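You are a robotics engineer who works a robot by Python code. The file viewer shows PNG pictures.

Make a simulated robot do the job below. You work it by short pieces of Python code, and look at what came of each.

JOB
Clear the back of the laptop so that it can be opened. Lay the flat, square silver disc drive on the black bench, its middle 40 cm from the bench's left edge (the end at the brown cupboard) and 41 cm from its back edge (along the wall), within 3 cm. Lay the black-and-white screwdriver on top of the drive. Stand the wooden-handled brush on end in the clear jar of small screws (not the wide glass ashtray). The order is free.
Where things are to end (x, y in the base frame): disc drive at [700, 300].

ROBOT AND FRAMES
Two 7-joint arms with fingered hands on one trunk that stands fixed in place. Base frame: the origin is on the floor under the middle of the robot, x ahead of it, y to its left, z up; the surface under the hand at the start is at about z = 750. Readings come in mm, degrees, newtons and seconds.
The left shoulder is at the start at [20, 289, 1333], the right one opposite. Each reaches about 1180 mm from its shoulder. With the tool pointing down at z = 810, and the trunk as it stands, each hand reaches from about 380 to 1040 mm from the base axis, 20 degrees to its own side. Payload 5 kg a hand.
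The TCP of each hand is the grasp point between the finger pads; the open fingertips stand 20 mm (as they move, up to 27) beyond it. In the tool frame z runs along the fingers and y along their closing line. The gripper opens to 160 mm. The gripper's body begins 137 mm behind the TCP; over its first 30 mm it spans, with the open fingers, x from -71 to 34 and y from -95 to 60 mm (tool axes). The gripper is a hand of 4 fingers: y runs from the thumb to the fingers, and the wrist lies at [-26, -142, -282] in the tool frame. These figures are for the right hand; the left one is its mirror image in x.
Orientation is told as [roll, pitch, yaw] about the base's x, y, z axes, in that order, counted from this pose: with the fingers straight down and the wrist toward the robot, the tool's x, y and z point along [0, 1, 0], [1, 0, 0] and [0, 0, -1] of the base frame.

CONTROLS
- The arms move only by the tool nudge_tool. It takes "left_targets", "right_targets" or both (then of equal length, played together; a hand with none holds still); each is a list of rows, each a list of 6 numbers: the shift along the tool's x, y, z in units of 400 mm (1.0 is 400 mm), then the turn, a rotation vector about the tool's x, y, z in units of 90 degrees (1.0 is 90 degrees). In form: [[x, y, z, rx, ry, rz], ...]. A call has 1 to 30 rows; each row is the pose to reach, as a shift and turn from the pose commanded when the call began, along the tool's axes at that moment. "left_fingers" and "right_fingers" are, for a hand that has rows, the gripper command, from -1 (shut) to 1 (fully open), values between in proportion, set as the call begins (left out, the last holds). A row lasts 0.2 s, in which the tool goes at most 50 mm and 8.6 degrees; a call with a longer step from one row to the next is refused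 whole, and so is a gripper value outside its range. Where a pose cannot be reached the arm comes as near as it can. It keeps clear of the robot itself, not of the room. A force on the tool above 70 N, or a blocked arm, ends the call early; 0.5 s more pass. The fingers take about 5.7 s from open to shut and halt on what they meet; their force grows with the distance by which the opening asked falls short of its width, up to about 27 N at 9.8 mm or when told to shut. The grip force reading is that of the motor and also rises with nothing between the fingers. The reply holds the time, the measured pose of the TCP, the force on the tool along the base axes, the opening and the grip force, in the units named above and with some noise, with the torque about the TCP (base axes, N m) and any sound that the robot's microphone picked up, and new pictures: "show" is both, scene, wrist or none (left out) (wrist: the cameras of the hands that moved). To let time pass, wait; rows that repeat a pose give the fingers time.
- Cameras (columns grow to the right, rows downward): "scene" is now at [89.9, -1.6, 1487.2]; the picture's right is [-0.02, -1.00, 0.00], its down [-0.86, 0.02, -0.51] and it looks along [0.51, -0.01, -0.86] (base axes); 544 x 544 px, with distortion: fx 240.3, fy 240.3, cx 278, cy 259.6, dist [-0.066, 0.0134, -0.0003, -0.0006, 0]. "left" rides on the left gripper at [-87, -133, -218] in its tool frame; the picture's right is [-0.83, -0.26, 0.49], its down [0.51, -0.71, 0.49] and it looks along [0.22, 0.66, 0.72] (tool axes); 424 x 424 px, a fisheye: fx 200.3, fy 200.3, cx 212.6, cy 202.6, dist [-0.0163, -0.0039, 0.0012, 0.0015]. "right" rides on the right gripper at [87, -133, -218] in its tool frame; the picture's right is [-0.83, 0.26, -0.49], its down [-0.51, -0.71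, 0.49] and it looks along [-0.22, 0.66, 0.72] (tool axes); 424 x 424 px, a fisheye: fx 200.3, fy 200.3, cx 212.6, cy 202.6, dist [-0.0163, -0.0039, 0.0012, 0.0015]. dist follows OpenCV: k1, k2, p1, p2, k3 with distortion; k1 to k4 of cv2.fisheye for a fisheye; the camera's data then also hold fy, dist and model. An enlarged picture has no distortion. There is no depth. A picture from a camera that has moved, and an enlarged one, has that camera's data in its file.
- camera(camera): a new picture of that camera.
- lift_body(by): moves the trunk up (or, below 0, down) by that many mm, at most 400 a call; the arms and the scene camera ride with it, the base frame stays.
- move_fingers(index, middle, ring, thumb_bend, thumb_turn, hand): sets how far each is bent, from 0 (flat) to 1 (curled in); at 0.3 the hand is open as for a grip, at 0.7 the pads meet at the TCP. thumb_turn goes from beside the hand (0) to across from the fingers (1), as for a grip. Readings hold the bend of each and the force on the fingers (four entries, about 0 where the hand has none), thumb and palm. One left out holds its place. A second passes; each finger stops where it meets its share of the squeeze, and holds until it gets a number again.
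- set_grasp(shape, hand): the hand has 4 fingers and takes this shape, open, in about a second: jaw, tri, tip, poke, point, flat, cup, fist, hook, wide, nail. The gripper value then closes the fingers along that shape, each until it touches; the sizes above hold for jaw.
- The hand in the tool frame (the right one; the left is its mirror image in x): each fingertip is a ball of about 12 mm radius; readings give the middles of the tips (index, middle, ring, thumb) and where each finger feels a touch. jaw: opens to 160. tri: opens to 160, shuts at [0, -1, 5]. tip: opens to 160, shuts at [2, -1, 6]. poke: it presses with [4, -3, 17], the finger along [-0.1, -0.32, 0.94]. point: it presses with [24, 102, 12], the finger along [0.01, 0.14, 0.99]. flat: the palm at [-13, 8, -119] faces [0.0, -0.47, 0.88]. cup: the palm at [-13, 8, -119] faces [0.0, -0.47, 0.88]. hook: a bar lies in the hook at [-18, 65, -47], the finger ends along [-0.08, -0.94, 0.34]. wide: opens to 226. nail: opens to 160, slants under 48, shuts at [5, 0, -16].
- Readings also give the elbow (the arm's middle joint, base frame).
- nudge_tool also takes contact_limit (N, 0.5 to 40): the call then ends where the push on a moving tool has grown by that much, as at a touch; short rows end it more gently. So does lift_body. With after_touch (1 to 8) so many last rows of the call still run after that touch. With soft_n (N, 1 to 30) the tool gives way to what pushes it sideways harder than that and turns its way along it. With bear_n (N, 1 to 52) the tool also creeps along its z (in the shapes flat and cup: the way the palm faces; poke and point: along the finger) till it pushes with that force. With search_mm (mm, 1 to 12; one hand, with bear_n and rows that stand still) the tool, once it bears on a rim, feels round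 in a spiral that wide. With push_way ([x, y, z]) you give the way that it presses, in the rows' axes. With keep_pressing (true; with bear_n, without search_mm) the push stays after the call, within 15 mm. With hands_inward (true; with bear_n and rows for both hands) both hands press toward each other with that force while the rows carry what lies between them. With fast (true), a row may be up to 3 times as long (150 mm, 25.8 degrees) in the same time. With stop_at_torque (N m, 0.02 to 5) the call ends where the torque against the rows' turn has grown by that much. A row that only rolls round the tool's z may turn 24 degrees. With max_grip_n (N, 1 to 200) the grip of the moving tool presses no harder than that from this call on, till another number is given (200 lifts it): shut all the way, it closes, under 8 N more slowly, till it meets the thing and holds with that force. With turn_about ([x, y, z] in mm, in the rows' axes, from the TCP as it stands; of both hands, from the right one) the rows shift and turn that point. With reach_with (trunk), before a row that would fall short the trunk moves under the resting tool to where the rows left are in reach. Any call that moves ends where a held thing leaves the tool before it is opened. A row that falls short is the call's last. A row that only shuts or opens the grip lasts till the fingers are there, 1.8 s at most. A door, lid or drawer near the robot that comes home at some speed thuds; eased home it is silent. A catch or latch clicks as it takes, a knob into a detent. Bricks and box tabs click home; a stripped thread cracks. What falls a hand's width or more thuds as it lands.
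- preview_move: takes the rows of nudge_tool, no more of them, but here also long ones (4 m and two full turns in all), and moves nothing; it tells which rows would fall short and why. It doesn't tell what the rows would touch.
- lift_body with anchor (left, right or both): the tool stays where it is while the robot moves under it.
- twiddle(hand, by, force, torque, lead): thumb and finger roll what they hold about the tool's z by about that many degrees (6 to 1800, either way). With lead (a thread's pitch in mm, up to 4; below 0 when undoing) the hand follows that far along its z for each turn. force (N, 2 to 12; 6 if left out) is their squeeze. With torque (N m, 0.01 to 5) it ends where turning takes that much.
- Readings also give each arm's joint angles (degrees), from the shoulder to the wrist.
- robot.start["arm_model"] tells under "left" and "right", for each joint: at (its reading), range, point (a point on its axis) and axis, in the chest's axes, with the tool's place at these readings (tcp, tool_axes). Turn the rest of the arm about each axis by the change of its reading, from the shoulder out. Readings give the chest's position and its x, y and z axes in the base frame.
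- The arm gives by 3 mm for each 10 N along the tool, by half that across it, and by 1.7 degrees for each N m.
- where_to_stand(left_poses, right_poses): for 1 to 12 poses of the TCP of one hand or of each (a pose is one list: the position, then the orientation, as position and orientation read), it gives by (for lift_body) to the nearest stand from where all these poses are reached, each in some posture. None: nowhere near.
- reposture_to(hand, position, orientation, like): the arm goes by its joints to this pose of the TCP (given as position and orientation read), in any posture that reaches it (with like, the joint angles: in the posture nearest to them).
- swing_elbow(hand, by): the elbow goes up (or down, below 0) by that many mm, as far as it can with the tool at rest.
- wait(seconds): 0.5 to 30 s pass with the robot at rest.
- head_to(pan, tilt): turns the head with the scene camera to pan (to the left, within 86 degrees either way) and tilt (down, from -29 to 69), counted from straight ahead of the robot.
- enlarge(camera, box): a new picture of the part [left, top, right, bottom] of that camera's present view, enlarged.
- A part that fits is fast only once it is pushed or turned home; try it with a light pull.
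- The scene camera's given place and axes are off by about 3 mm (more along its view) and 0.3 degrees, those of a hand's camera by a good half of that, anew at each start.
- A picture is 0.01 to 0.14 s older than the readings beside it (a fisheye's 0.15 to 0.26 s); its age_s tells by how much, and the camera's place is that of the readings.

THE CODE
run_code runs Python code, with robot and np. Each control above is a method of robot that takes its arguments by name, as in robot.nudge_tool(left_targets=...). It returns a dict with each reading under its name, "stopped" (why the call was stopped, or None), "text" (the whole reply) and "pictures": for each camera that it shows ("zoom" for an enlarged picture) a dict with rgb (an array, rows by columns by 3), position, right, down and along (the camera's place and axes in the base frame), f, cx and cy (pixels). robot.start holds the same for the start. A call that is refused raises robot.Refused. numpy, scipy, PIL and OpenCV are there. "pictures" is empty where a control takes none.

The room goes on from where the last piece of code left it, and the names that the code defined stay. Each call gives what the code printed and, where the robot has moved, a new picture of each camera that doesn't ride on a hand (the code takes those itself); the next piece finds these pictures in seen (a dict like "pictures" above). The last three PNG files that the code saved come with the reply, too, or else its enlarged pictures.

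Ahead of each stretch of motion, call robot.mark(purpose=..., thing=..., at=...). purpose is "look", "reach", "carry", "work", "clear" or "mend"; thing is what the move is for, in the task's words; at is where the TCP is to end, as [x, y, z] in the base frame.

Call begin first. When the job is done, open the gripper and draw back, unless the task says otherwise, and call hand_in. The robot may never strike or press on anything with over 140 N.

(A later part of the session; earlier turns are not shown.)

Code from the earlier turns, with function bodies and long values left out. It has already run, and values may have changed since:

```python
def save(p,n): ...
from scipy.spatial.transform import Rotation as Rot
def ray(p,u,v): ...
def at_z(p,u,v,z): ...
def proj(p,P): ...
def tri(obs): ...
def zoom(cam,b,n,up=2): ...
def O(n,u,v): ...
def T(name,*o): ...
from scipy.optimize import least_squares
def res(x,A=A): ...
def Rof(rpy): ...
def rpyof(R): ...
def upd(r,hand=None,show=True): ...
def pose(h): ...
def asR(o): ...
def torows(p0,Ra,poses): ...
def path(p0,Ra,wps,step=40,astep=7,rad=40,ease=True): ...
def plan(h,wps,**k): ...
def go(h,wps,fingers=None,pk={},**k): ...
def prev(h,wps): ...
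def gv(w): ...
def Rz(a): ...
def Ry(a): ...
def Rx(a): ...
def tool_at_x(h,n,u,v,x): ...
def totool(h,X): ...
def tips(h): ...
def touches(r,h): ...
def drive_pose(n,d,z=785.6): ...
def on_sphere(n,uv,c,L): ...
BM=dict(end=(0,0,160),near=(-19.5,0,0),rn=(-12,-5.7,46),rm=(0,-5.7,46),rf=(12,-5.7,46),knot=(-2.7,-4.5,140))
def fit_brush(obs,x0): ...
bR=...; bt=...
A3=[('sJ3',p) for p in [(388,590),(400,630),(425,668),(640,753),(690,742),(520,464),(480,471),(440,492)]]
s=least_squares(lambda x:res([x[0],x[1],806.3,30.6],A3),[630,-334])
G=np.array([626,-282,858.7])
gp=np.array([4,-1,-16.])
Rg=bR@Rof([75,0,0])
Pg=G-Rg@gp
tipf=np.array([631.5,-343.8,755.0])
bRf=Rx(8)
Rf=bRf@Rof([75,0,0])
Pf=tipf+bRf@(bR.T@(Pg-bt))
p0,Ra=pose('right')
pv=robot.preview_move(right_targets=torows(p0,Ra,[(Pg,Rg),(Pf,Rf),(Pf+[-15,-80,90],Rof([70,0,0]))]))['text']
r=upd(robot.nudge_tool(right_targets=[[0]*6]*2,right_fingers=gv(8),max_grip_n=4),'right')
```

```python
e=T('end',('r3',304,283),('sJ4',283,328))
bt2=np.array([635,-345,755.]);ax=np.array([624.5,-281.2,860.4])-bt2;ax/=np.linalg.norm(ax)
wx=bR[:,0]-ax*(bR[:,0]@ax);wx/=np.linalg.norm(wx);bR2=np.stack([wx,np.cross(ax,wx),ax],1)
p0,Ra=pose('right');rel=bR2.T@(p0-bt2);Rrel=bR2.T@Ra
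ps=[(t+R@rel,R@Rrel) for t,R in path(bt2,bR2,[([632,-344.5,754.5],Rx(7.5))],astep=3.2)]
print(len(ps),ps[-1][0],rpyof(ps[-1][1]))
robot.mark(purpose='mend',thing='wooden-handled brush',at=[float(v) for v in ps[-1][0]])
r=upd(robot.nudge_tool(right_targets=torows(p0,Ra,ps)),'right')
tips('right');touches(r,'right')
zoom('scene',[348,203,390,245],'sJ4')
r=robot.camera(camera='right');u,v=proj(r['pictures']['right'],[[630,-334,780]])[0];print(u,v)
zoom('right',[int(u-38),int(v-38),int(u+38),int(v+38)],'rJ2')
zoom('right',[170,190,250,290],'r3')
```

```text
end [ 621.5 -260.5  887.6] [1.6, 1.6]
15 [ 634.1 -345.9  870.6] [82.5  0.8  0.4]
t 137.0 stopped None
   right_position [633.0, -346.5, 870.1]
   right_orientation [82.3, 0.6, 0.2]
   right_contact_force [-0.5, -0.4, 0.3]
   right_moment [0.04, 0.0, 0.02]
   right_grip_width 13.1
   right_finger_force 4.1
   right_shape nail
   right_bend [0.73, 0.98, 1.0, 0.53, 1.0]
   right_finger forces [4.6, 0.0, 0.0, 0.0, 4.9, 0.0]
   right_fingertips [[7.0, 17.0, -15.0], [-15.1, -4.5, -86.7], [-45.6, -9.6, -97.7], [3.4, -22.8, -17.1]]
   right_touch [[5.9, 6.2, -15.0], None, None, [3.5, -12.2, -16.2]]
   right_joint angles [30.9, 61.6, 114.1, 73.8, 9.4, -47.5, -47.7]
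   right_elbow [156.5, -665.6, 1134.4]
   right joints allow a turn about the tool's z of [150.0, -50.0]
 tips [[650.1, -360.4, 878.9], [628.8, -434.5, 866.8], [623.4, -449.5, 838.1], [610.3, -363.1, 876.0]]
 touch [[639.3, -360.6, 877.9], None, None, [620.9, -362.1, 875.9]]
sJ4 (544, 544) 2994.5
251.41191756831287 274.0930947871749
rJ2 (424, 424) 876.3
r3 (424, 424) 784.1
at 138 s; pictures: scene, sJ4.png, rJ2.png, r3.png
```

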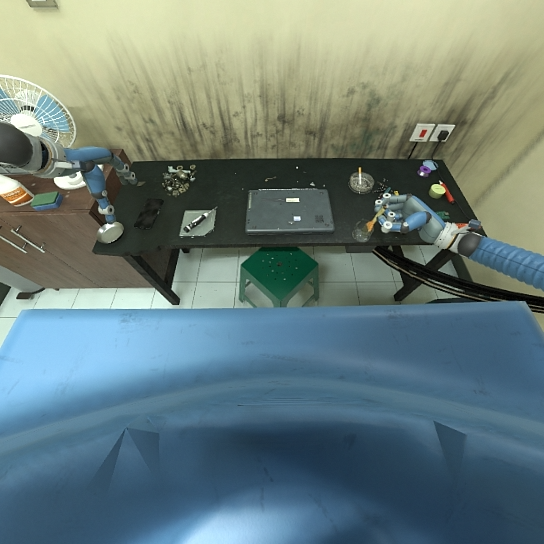

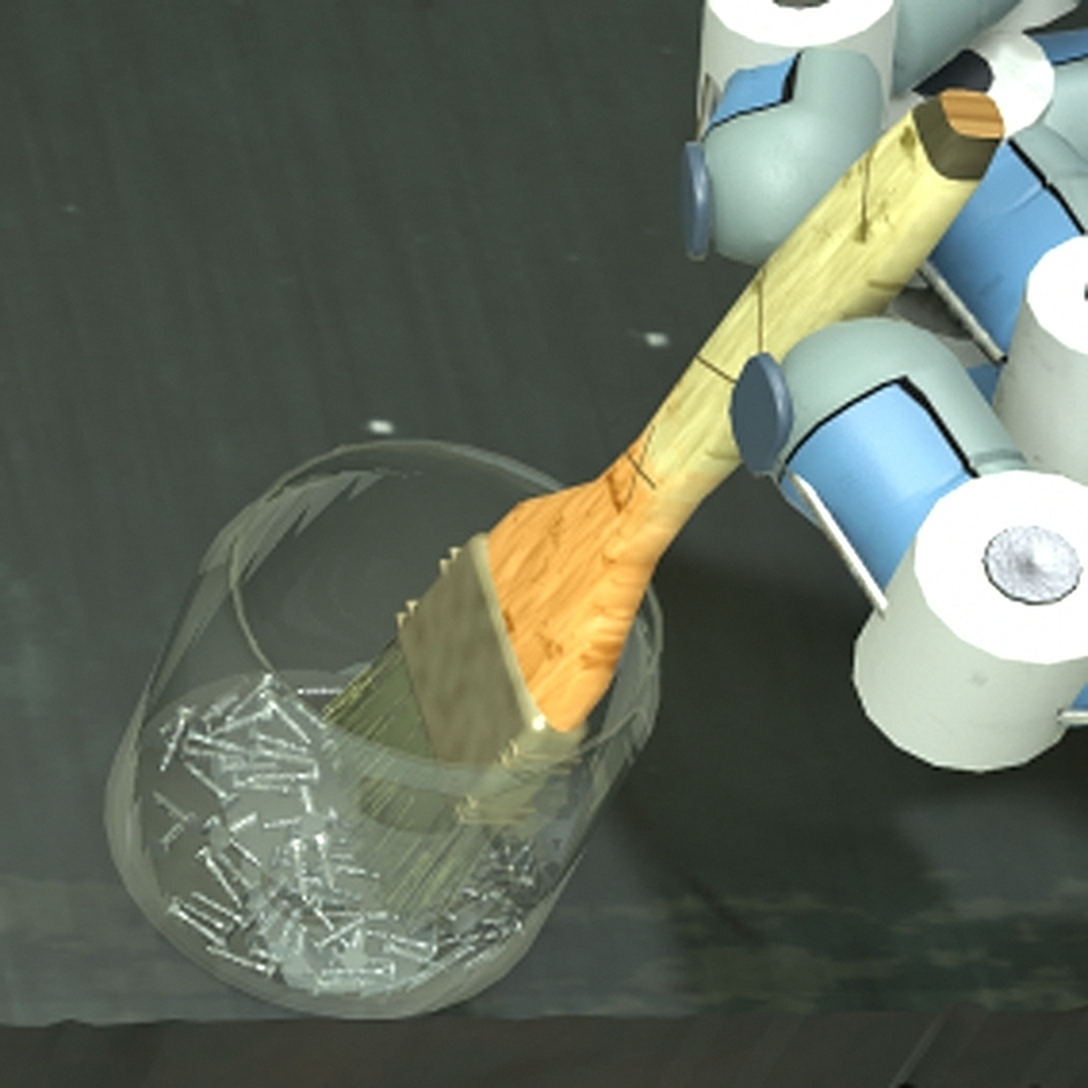

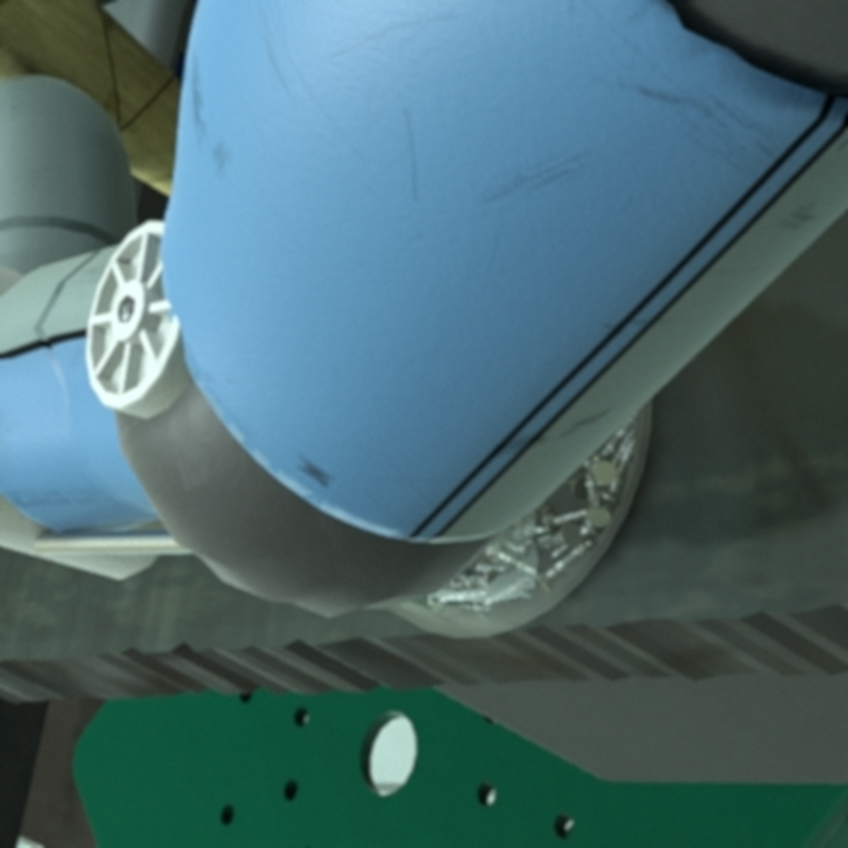

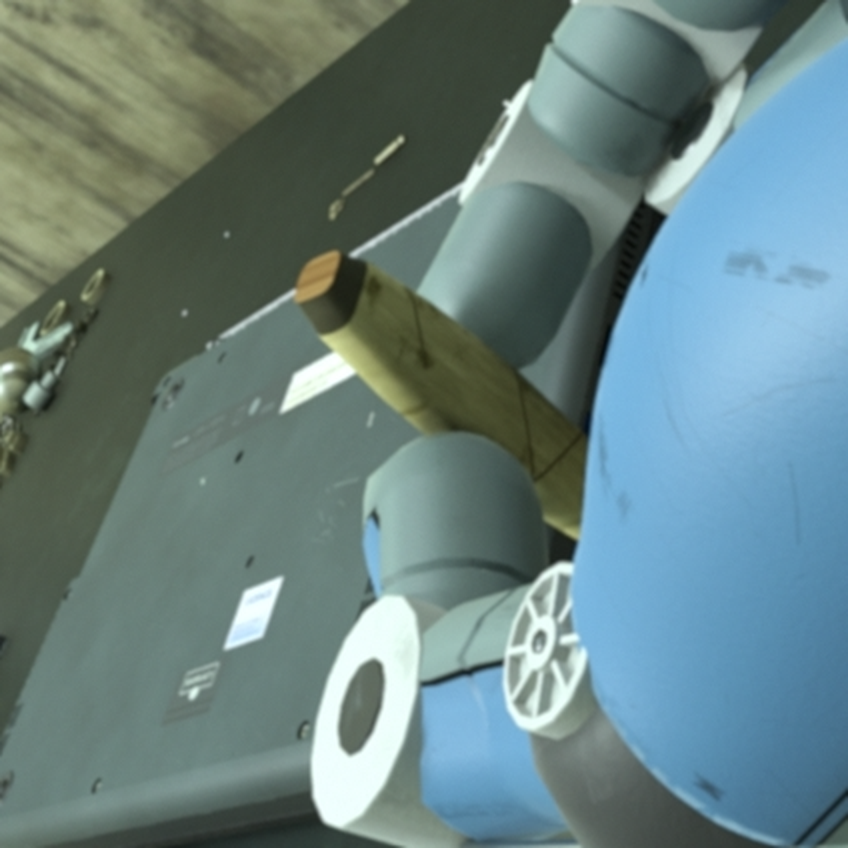

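```python
e=T('end',('r3',320,277),('sJ4',972,114))
BM.update(far_f=(19.5,4,0),fer_n=(-18,0,48),fer_ff=(17,5,48),grip=(0,0,124))
b3,bR3=fit_brush([('end','r3',320,277),('end','sJ4',972,114),('near','sJ4',412,912),('far_f','sJ4',322,717),('fer_n','sJ4',560,730),('fer_ff','sJ4',478,535)],[631,-338,753,10,0,0])
for z in [752,755]: print(at_z(*O('sJ4',412,912),z),at_z(*O('sJ4',322,717),z))
A3=[('sJ4',p) for p in [(232,575),(245,630),(275,675),(520,768),(600,735),(655,660),(652,595),(540,478),(420,441),(330,452),(275,488)]]
s=least_squares(lambda x:res([x[0],x[1],806.3,30.6],A3),[630,-334]);print('jar',s.x,s.fun)
c=b3+bR3[:,2]*(806-b3[2])/bR3[2,2];print('at rim',c[:2]-s.x)
for sx in [-1,1]: print(np.linalg.norm((c+bR3@[18*sx,-5,0])[:2]-s.x))
```

```text
end [ 629.4 -367.3  910.6] [1.2, 1.2]
tip [ 633.6 -338.5  753.1] axis [ -2.5 -17.9  98.4] width dir [99.9  3.9  3.3] lean 10.4 res [1.3 1.2 1.8 0.9 1.  0.6]
[ 616.4 -340.6  752. ] [ 653.7 -334.4  752. ]
[ 614.2 -339.3  755. ] [ 651.4 -333.1  755. ]
jar [ 632.2 -331.8] [-0.2 -0.4 -0.6 -0.2 -0.8 -0.4 -0.2 -0.9 -0.1 -0.  -0.7]
at rim [ -0.  -16.3]
28.250502248082604
27.41345206749885
at 138 s; pictures: none, as the robot has not moved
```

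```python
print(at_z(*O('sJ4',380,427),750),at_z(*O('sJ3',511,441),750),at_z(*O('sJ',538,206),750))
robot.mark(purpose='clear',thing='wooden-handled brush',at=[615,-440,960])
r=upd(robot.nudge_tool(right_targets=[[0]*6],right_fingers=gv(42)),'right')
tips('right');touches(r,'right')
zoom('scene',[348,203,390,245],'sJ4')
zoom('right',[170,190,250,290],'r3')
```

```text
[ 713.2 -356.3  750. ] [ 713.5 -356.3  750. ] [ 713.4 -356.1  750. ]
t 139.6 stopped None
   right_position [633.1, -346.2, 869.9]
   right_orientation [82.3, 0.7, 0.1]
   right_contact_force [-0.4, -0.1, -0.8]
   right_mean force [-0.19, 0.19, 0.47]
   right_moment [0.06, 0.01, 0.03]
   right_grip_width 39.5
   right_finger_force 0.1
   right_shape nail
   right_bend [0.7, 0.93, 0.95, 0.43, 1.0]
   right_finger forces [0.0, 0.0, 0.1, 0.0, 0.0, 0.1]
   right_fingertips [[4.3, 32.6, -14.3], [-15.4, -5.5, -74.4], [-45.3, -11.1, -87.2], [3.0, -35.0, -17.0]]
   right_joint angles [30.9, 61.6, 114.0, 73.8, 9.4, -47.3, -47.6]
   right_elbow [155.1, -668.7, 1132.4]
   right joints allow a turn about the tool's z of [150.0, -50.0]
 tips [[665.8, -359.7, 875.7], [627.7, -422.0, 864.7], [621.8, -438.7, 836.8], [598.2, -362.7, 875.6]]
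 touch []
sJ4 (544, 544) 2994.5
r3 (424, 424) 784.1
at 140 s; pictures: scene, sJ4.png, r3.png
```

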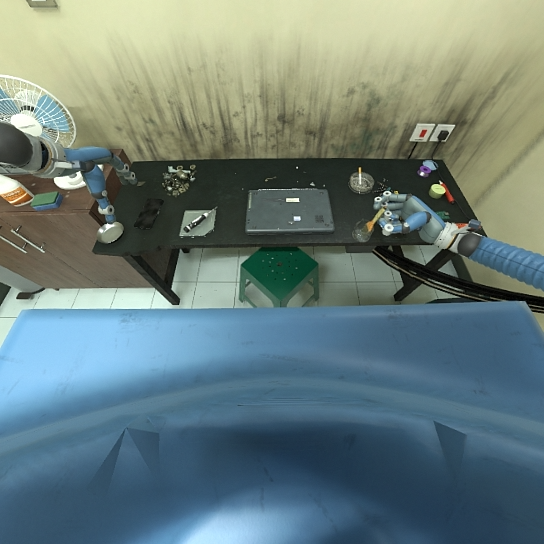

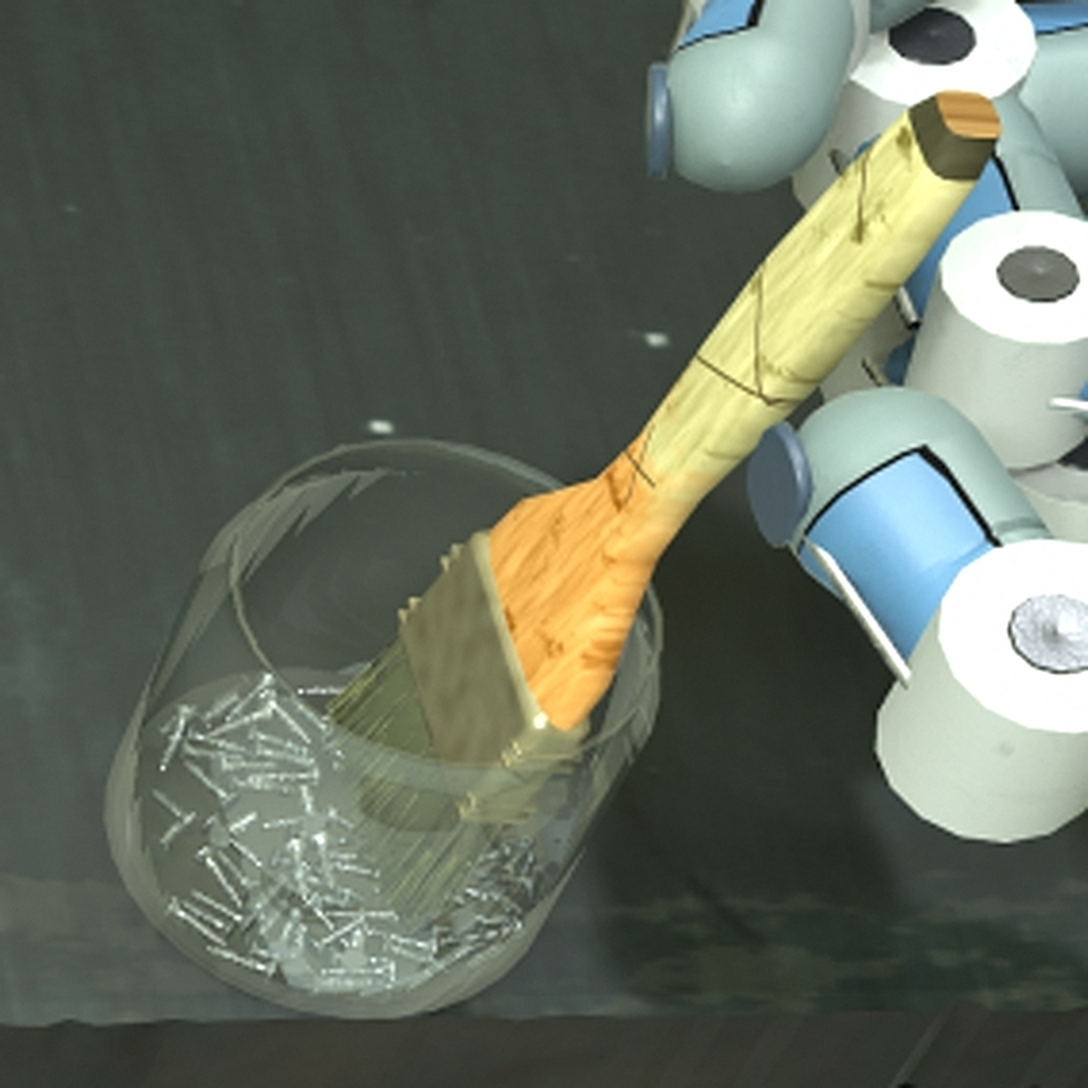

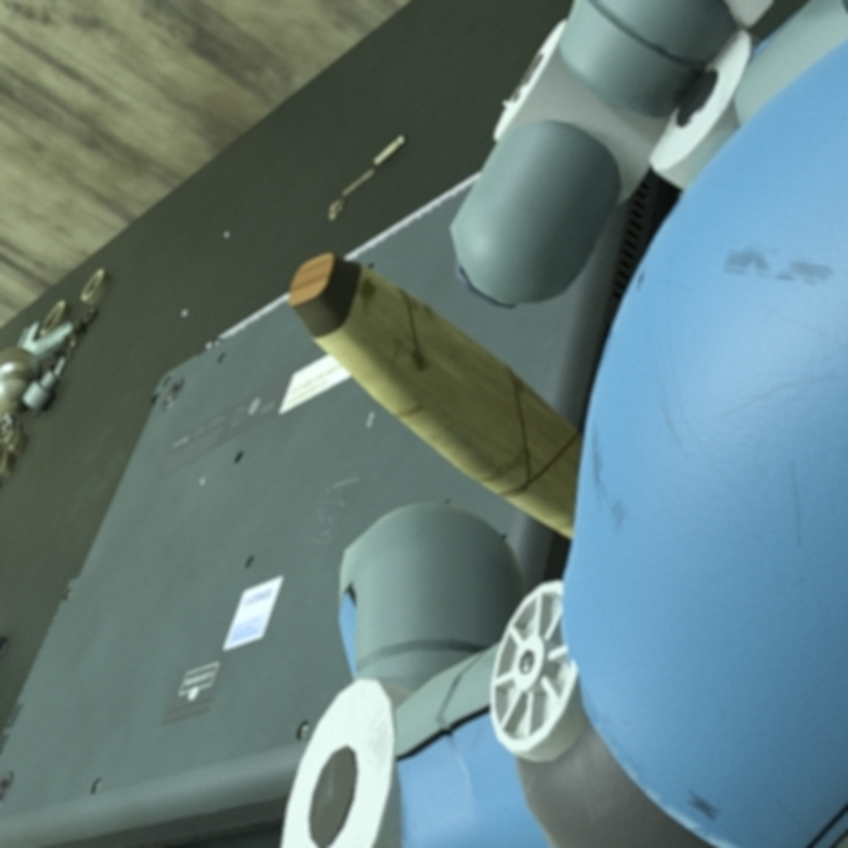

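```python
r=go('right',[([633,-400,892],[80,0.5,0])],pk=dict(step=16))
r=go('right',[([600,-450,1010],[62,0,0])],fingers=1,pk=dict(step=20,astep=4))
zoom('scene',[348,203,390,245],'sJ4')
zoom('scene',[166,190,222,246],'s3')
zoom('scene',[85,10,495,420],'all')
```

```text
6 rows
t 142.1 stopped None
   right_position [632.8, -398.6, 892.4]
   right_orientation [80.4, 0.6, 0.0]
   right_contact_force [0.4, -1.3, -0.7]
   right_moment [-0.02, 0.02, -0.01]
   right_grip_width 39.4
   right_finger_force 0.0
   right_shape nail
   right_bend [0.7, 0.93, 0.95, 0.43, 1.0]
   right_finger forces [0.1, 0.0, 0.0, 0.0, 0.1, 0.0]
   right_fingertips [[4.3, 32.6, -14.3], [-15.4, -5.5, -74.4], [-45.3, -11.1, -87.2], [3.0, -35.0, -17.0]]
   right_joint angles [33.6, 65.5, 112.5, 72.3, 8.4, -50.3, -45.0]
   right_elbow [149.1, -683.4, 1162.4]
   right joints allow a turn about the tool's z of [140.0, -50.0]
9 rows
t 144.5 stopped None
   right_position [599.7, -452.1, 1010.4]
   right_orientation [61.8, -0.1, 0.1]
   right_contact_force [0.3, -1.1, 0.1]
   right_moment [0.0, -0.05, -0.02]
   right_grip_width 150.4
   right_finger_force 0.0
   right_shape nail
   right_bend [0.31, 0.93, 0.95, 0.33, 0.97]
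   right_finger forces [0.1, 0.0, 0.0, 0.1, 0.0, 0.0]
   right_fingertips [[-0.5, 88.9, 5.4], [-15.4, -5.5, -74.4], [-45.3, -11.1, -87.2], [-0.2, -93.5, 2.7]]
   right_joint angles [45.1, 85.8, 110.5, 93.7, -10.2, -37.7, -29.6]
   right_elbow [73.4, -730.6, 1297.4]
   right joints allow a turn about the tool's z of [160.0, -90.0]
sJ4 (544, 544) 2994.5
s3 (544, 544) 2256.6
all (544, 544) 293.6
at 146 s; pictures: scene, sJ4.png, s3.png, all.png
```

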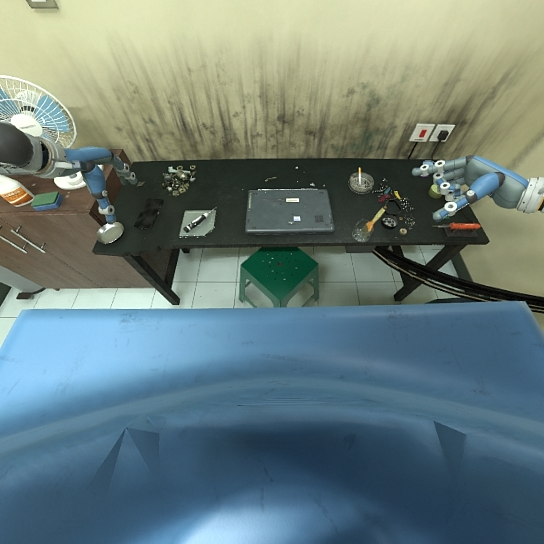

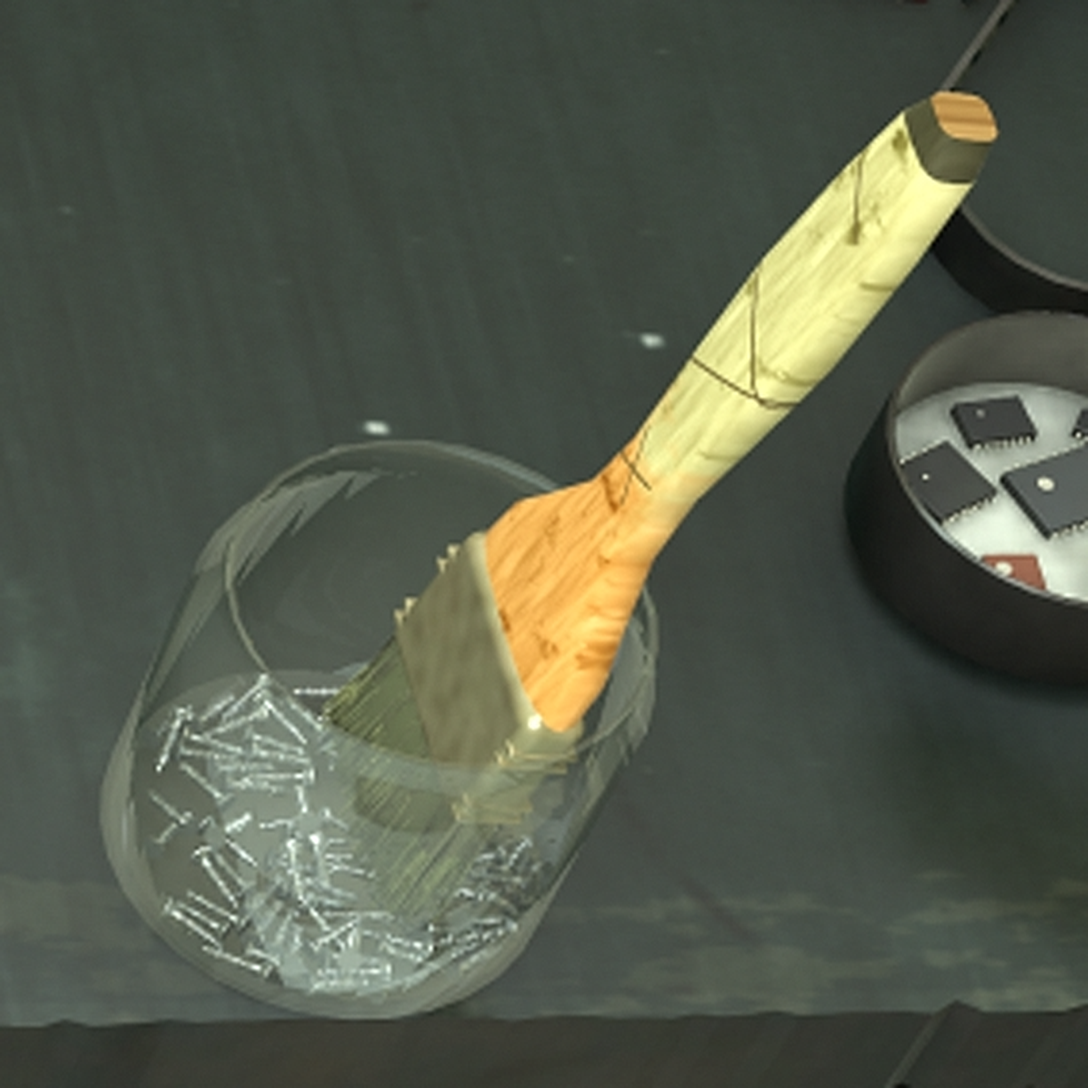

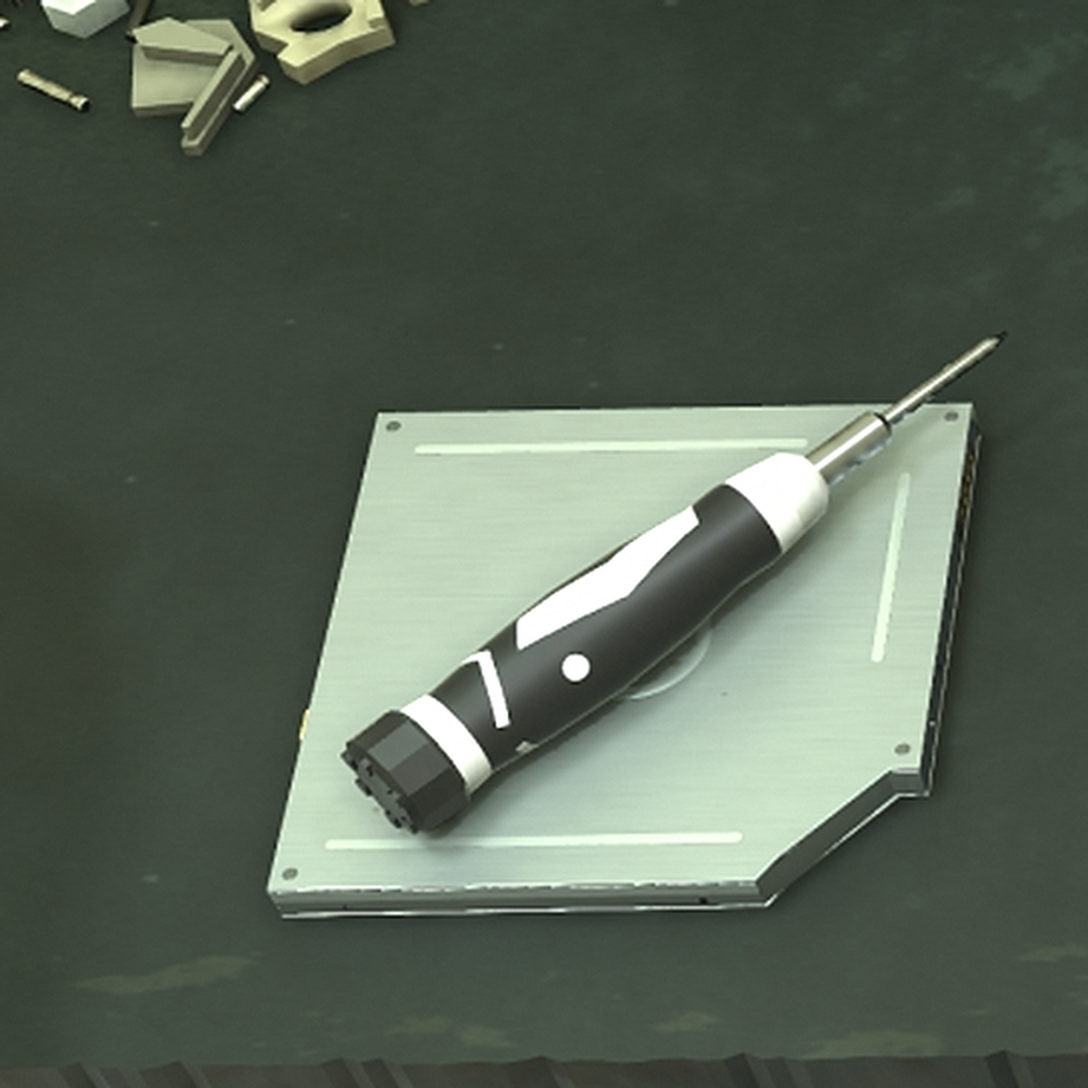

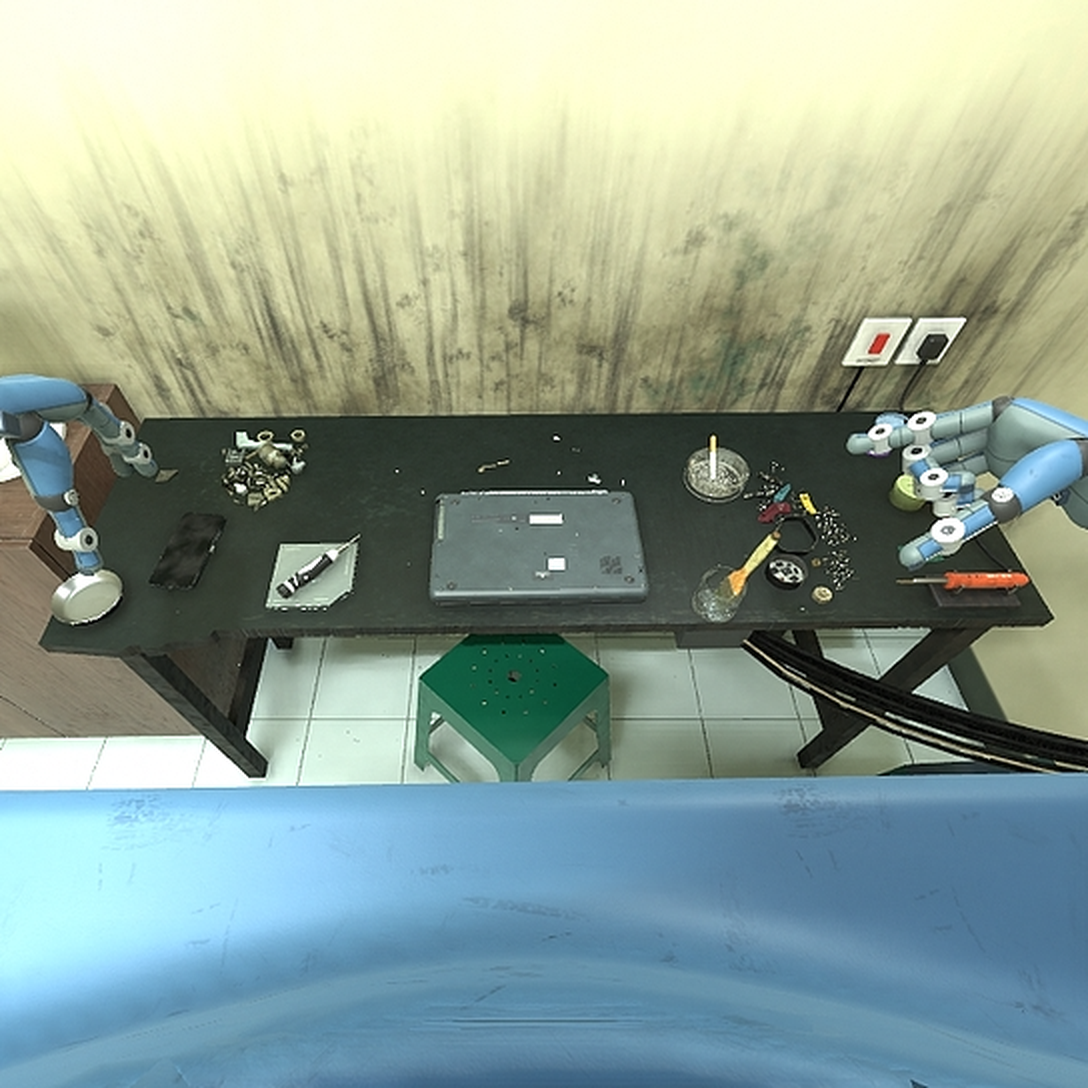

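```python
c,_=drive_pose('s3',dict(BL=(393,426),BR=(951,415),FL=(290,874),FR=(902,749)),z=759.6)
bl=at_z(*O('all',145,419),750);fl=at_z(*O('all',42,645),750);print(bl,fl,'from left',(bl[1]+fl[1])/2-c[1],'from back',bl[0]-c[0])
zoom('scene',[236,160,346,270],'lapend')
```

```text
s3 centre [701.4 299.3] yaw 0.3 res [0.2 0.2 0.3 0.1]
[1109.   693.5  750. ] [580.5 689.4 750. ] from left 392.09811725411527 from back 407.5985740993434
lapend (544, 544) 1170.2
at 148 s; pictures: lapend.png
```

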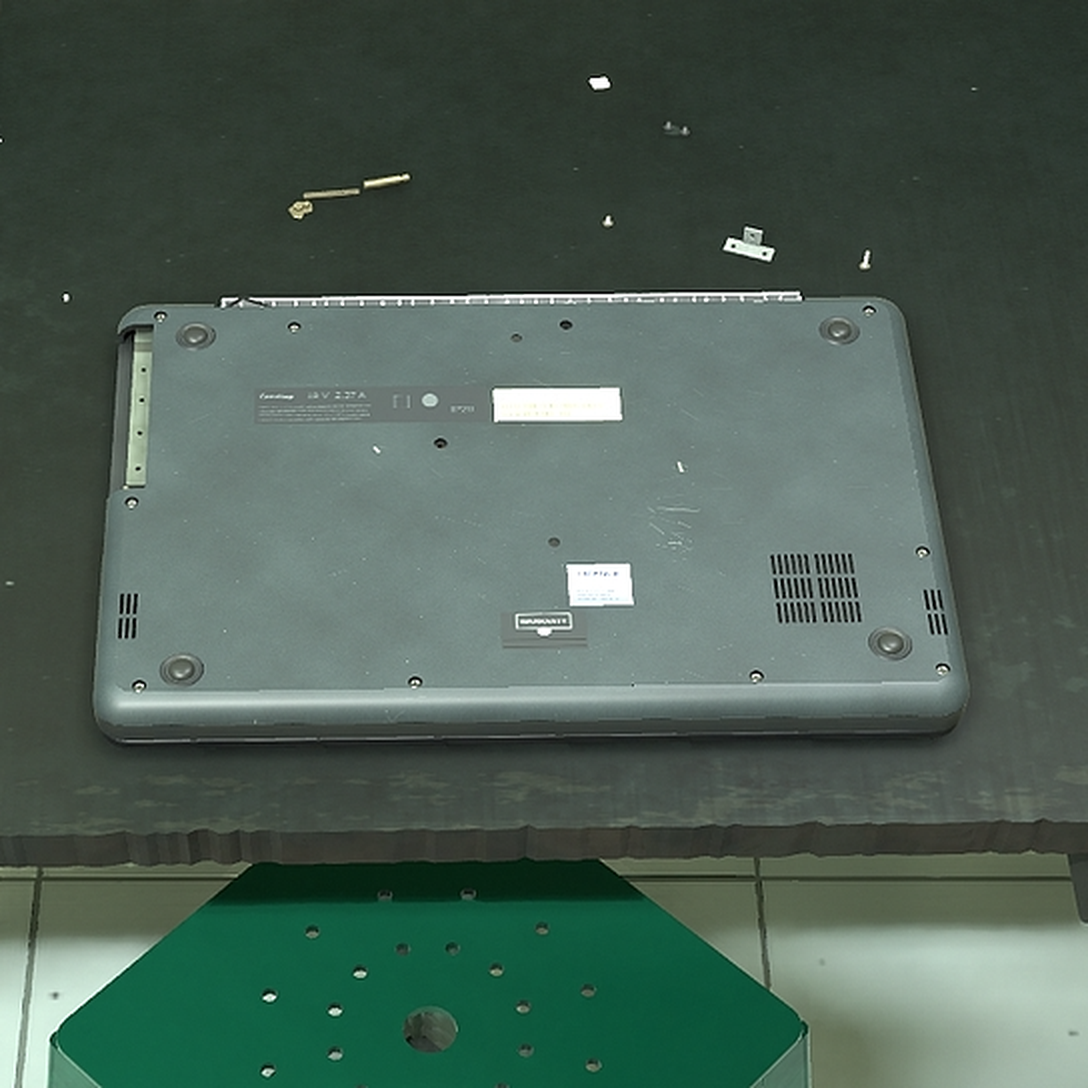

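Request:
hand_in()

```text
Handed in.
```

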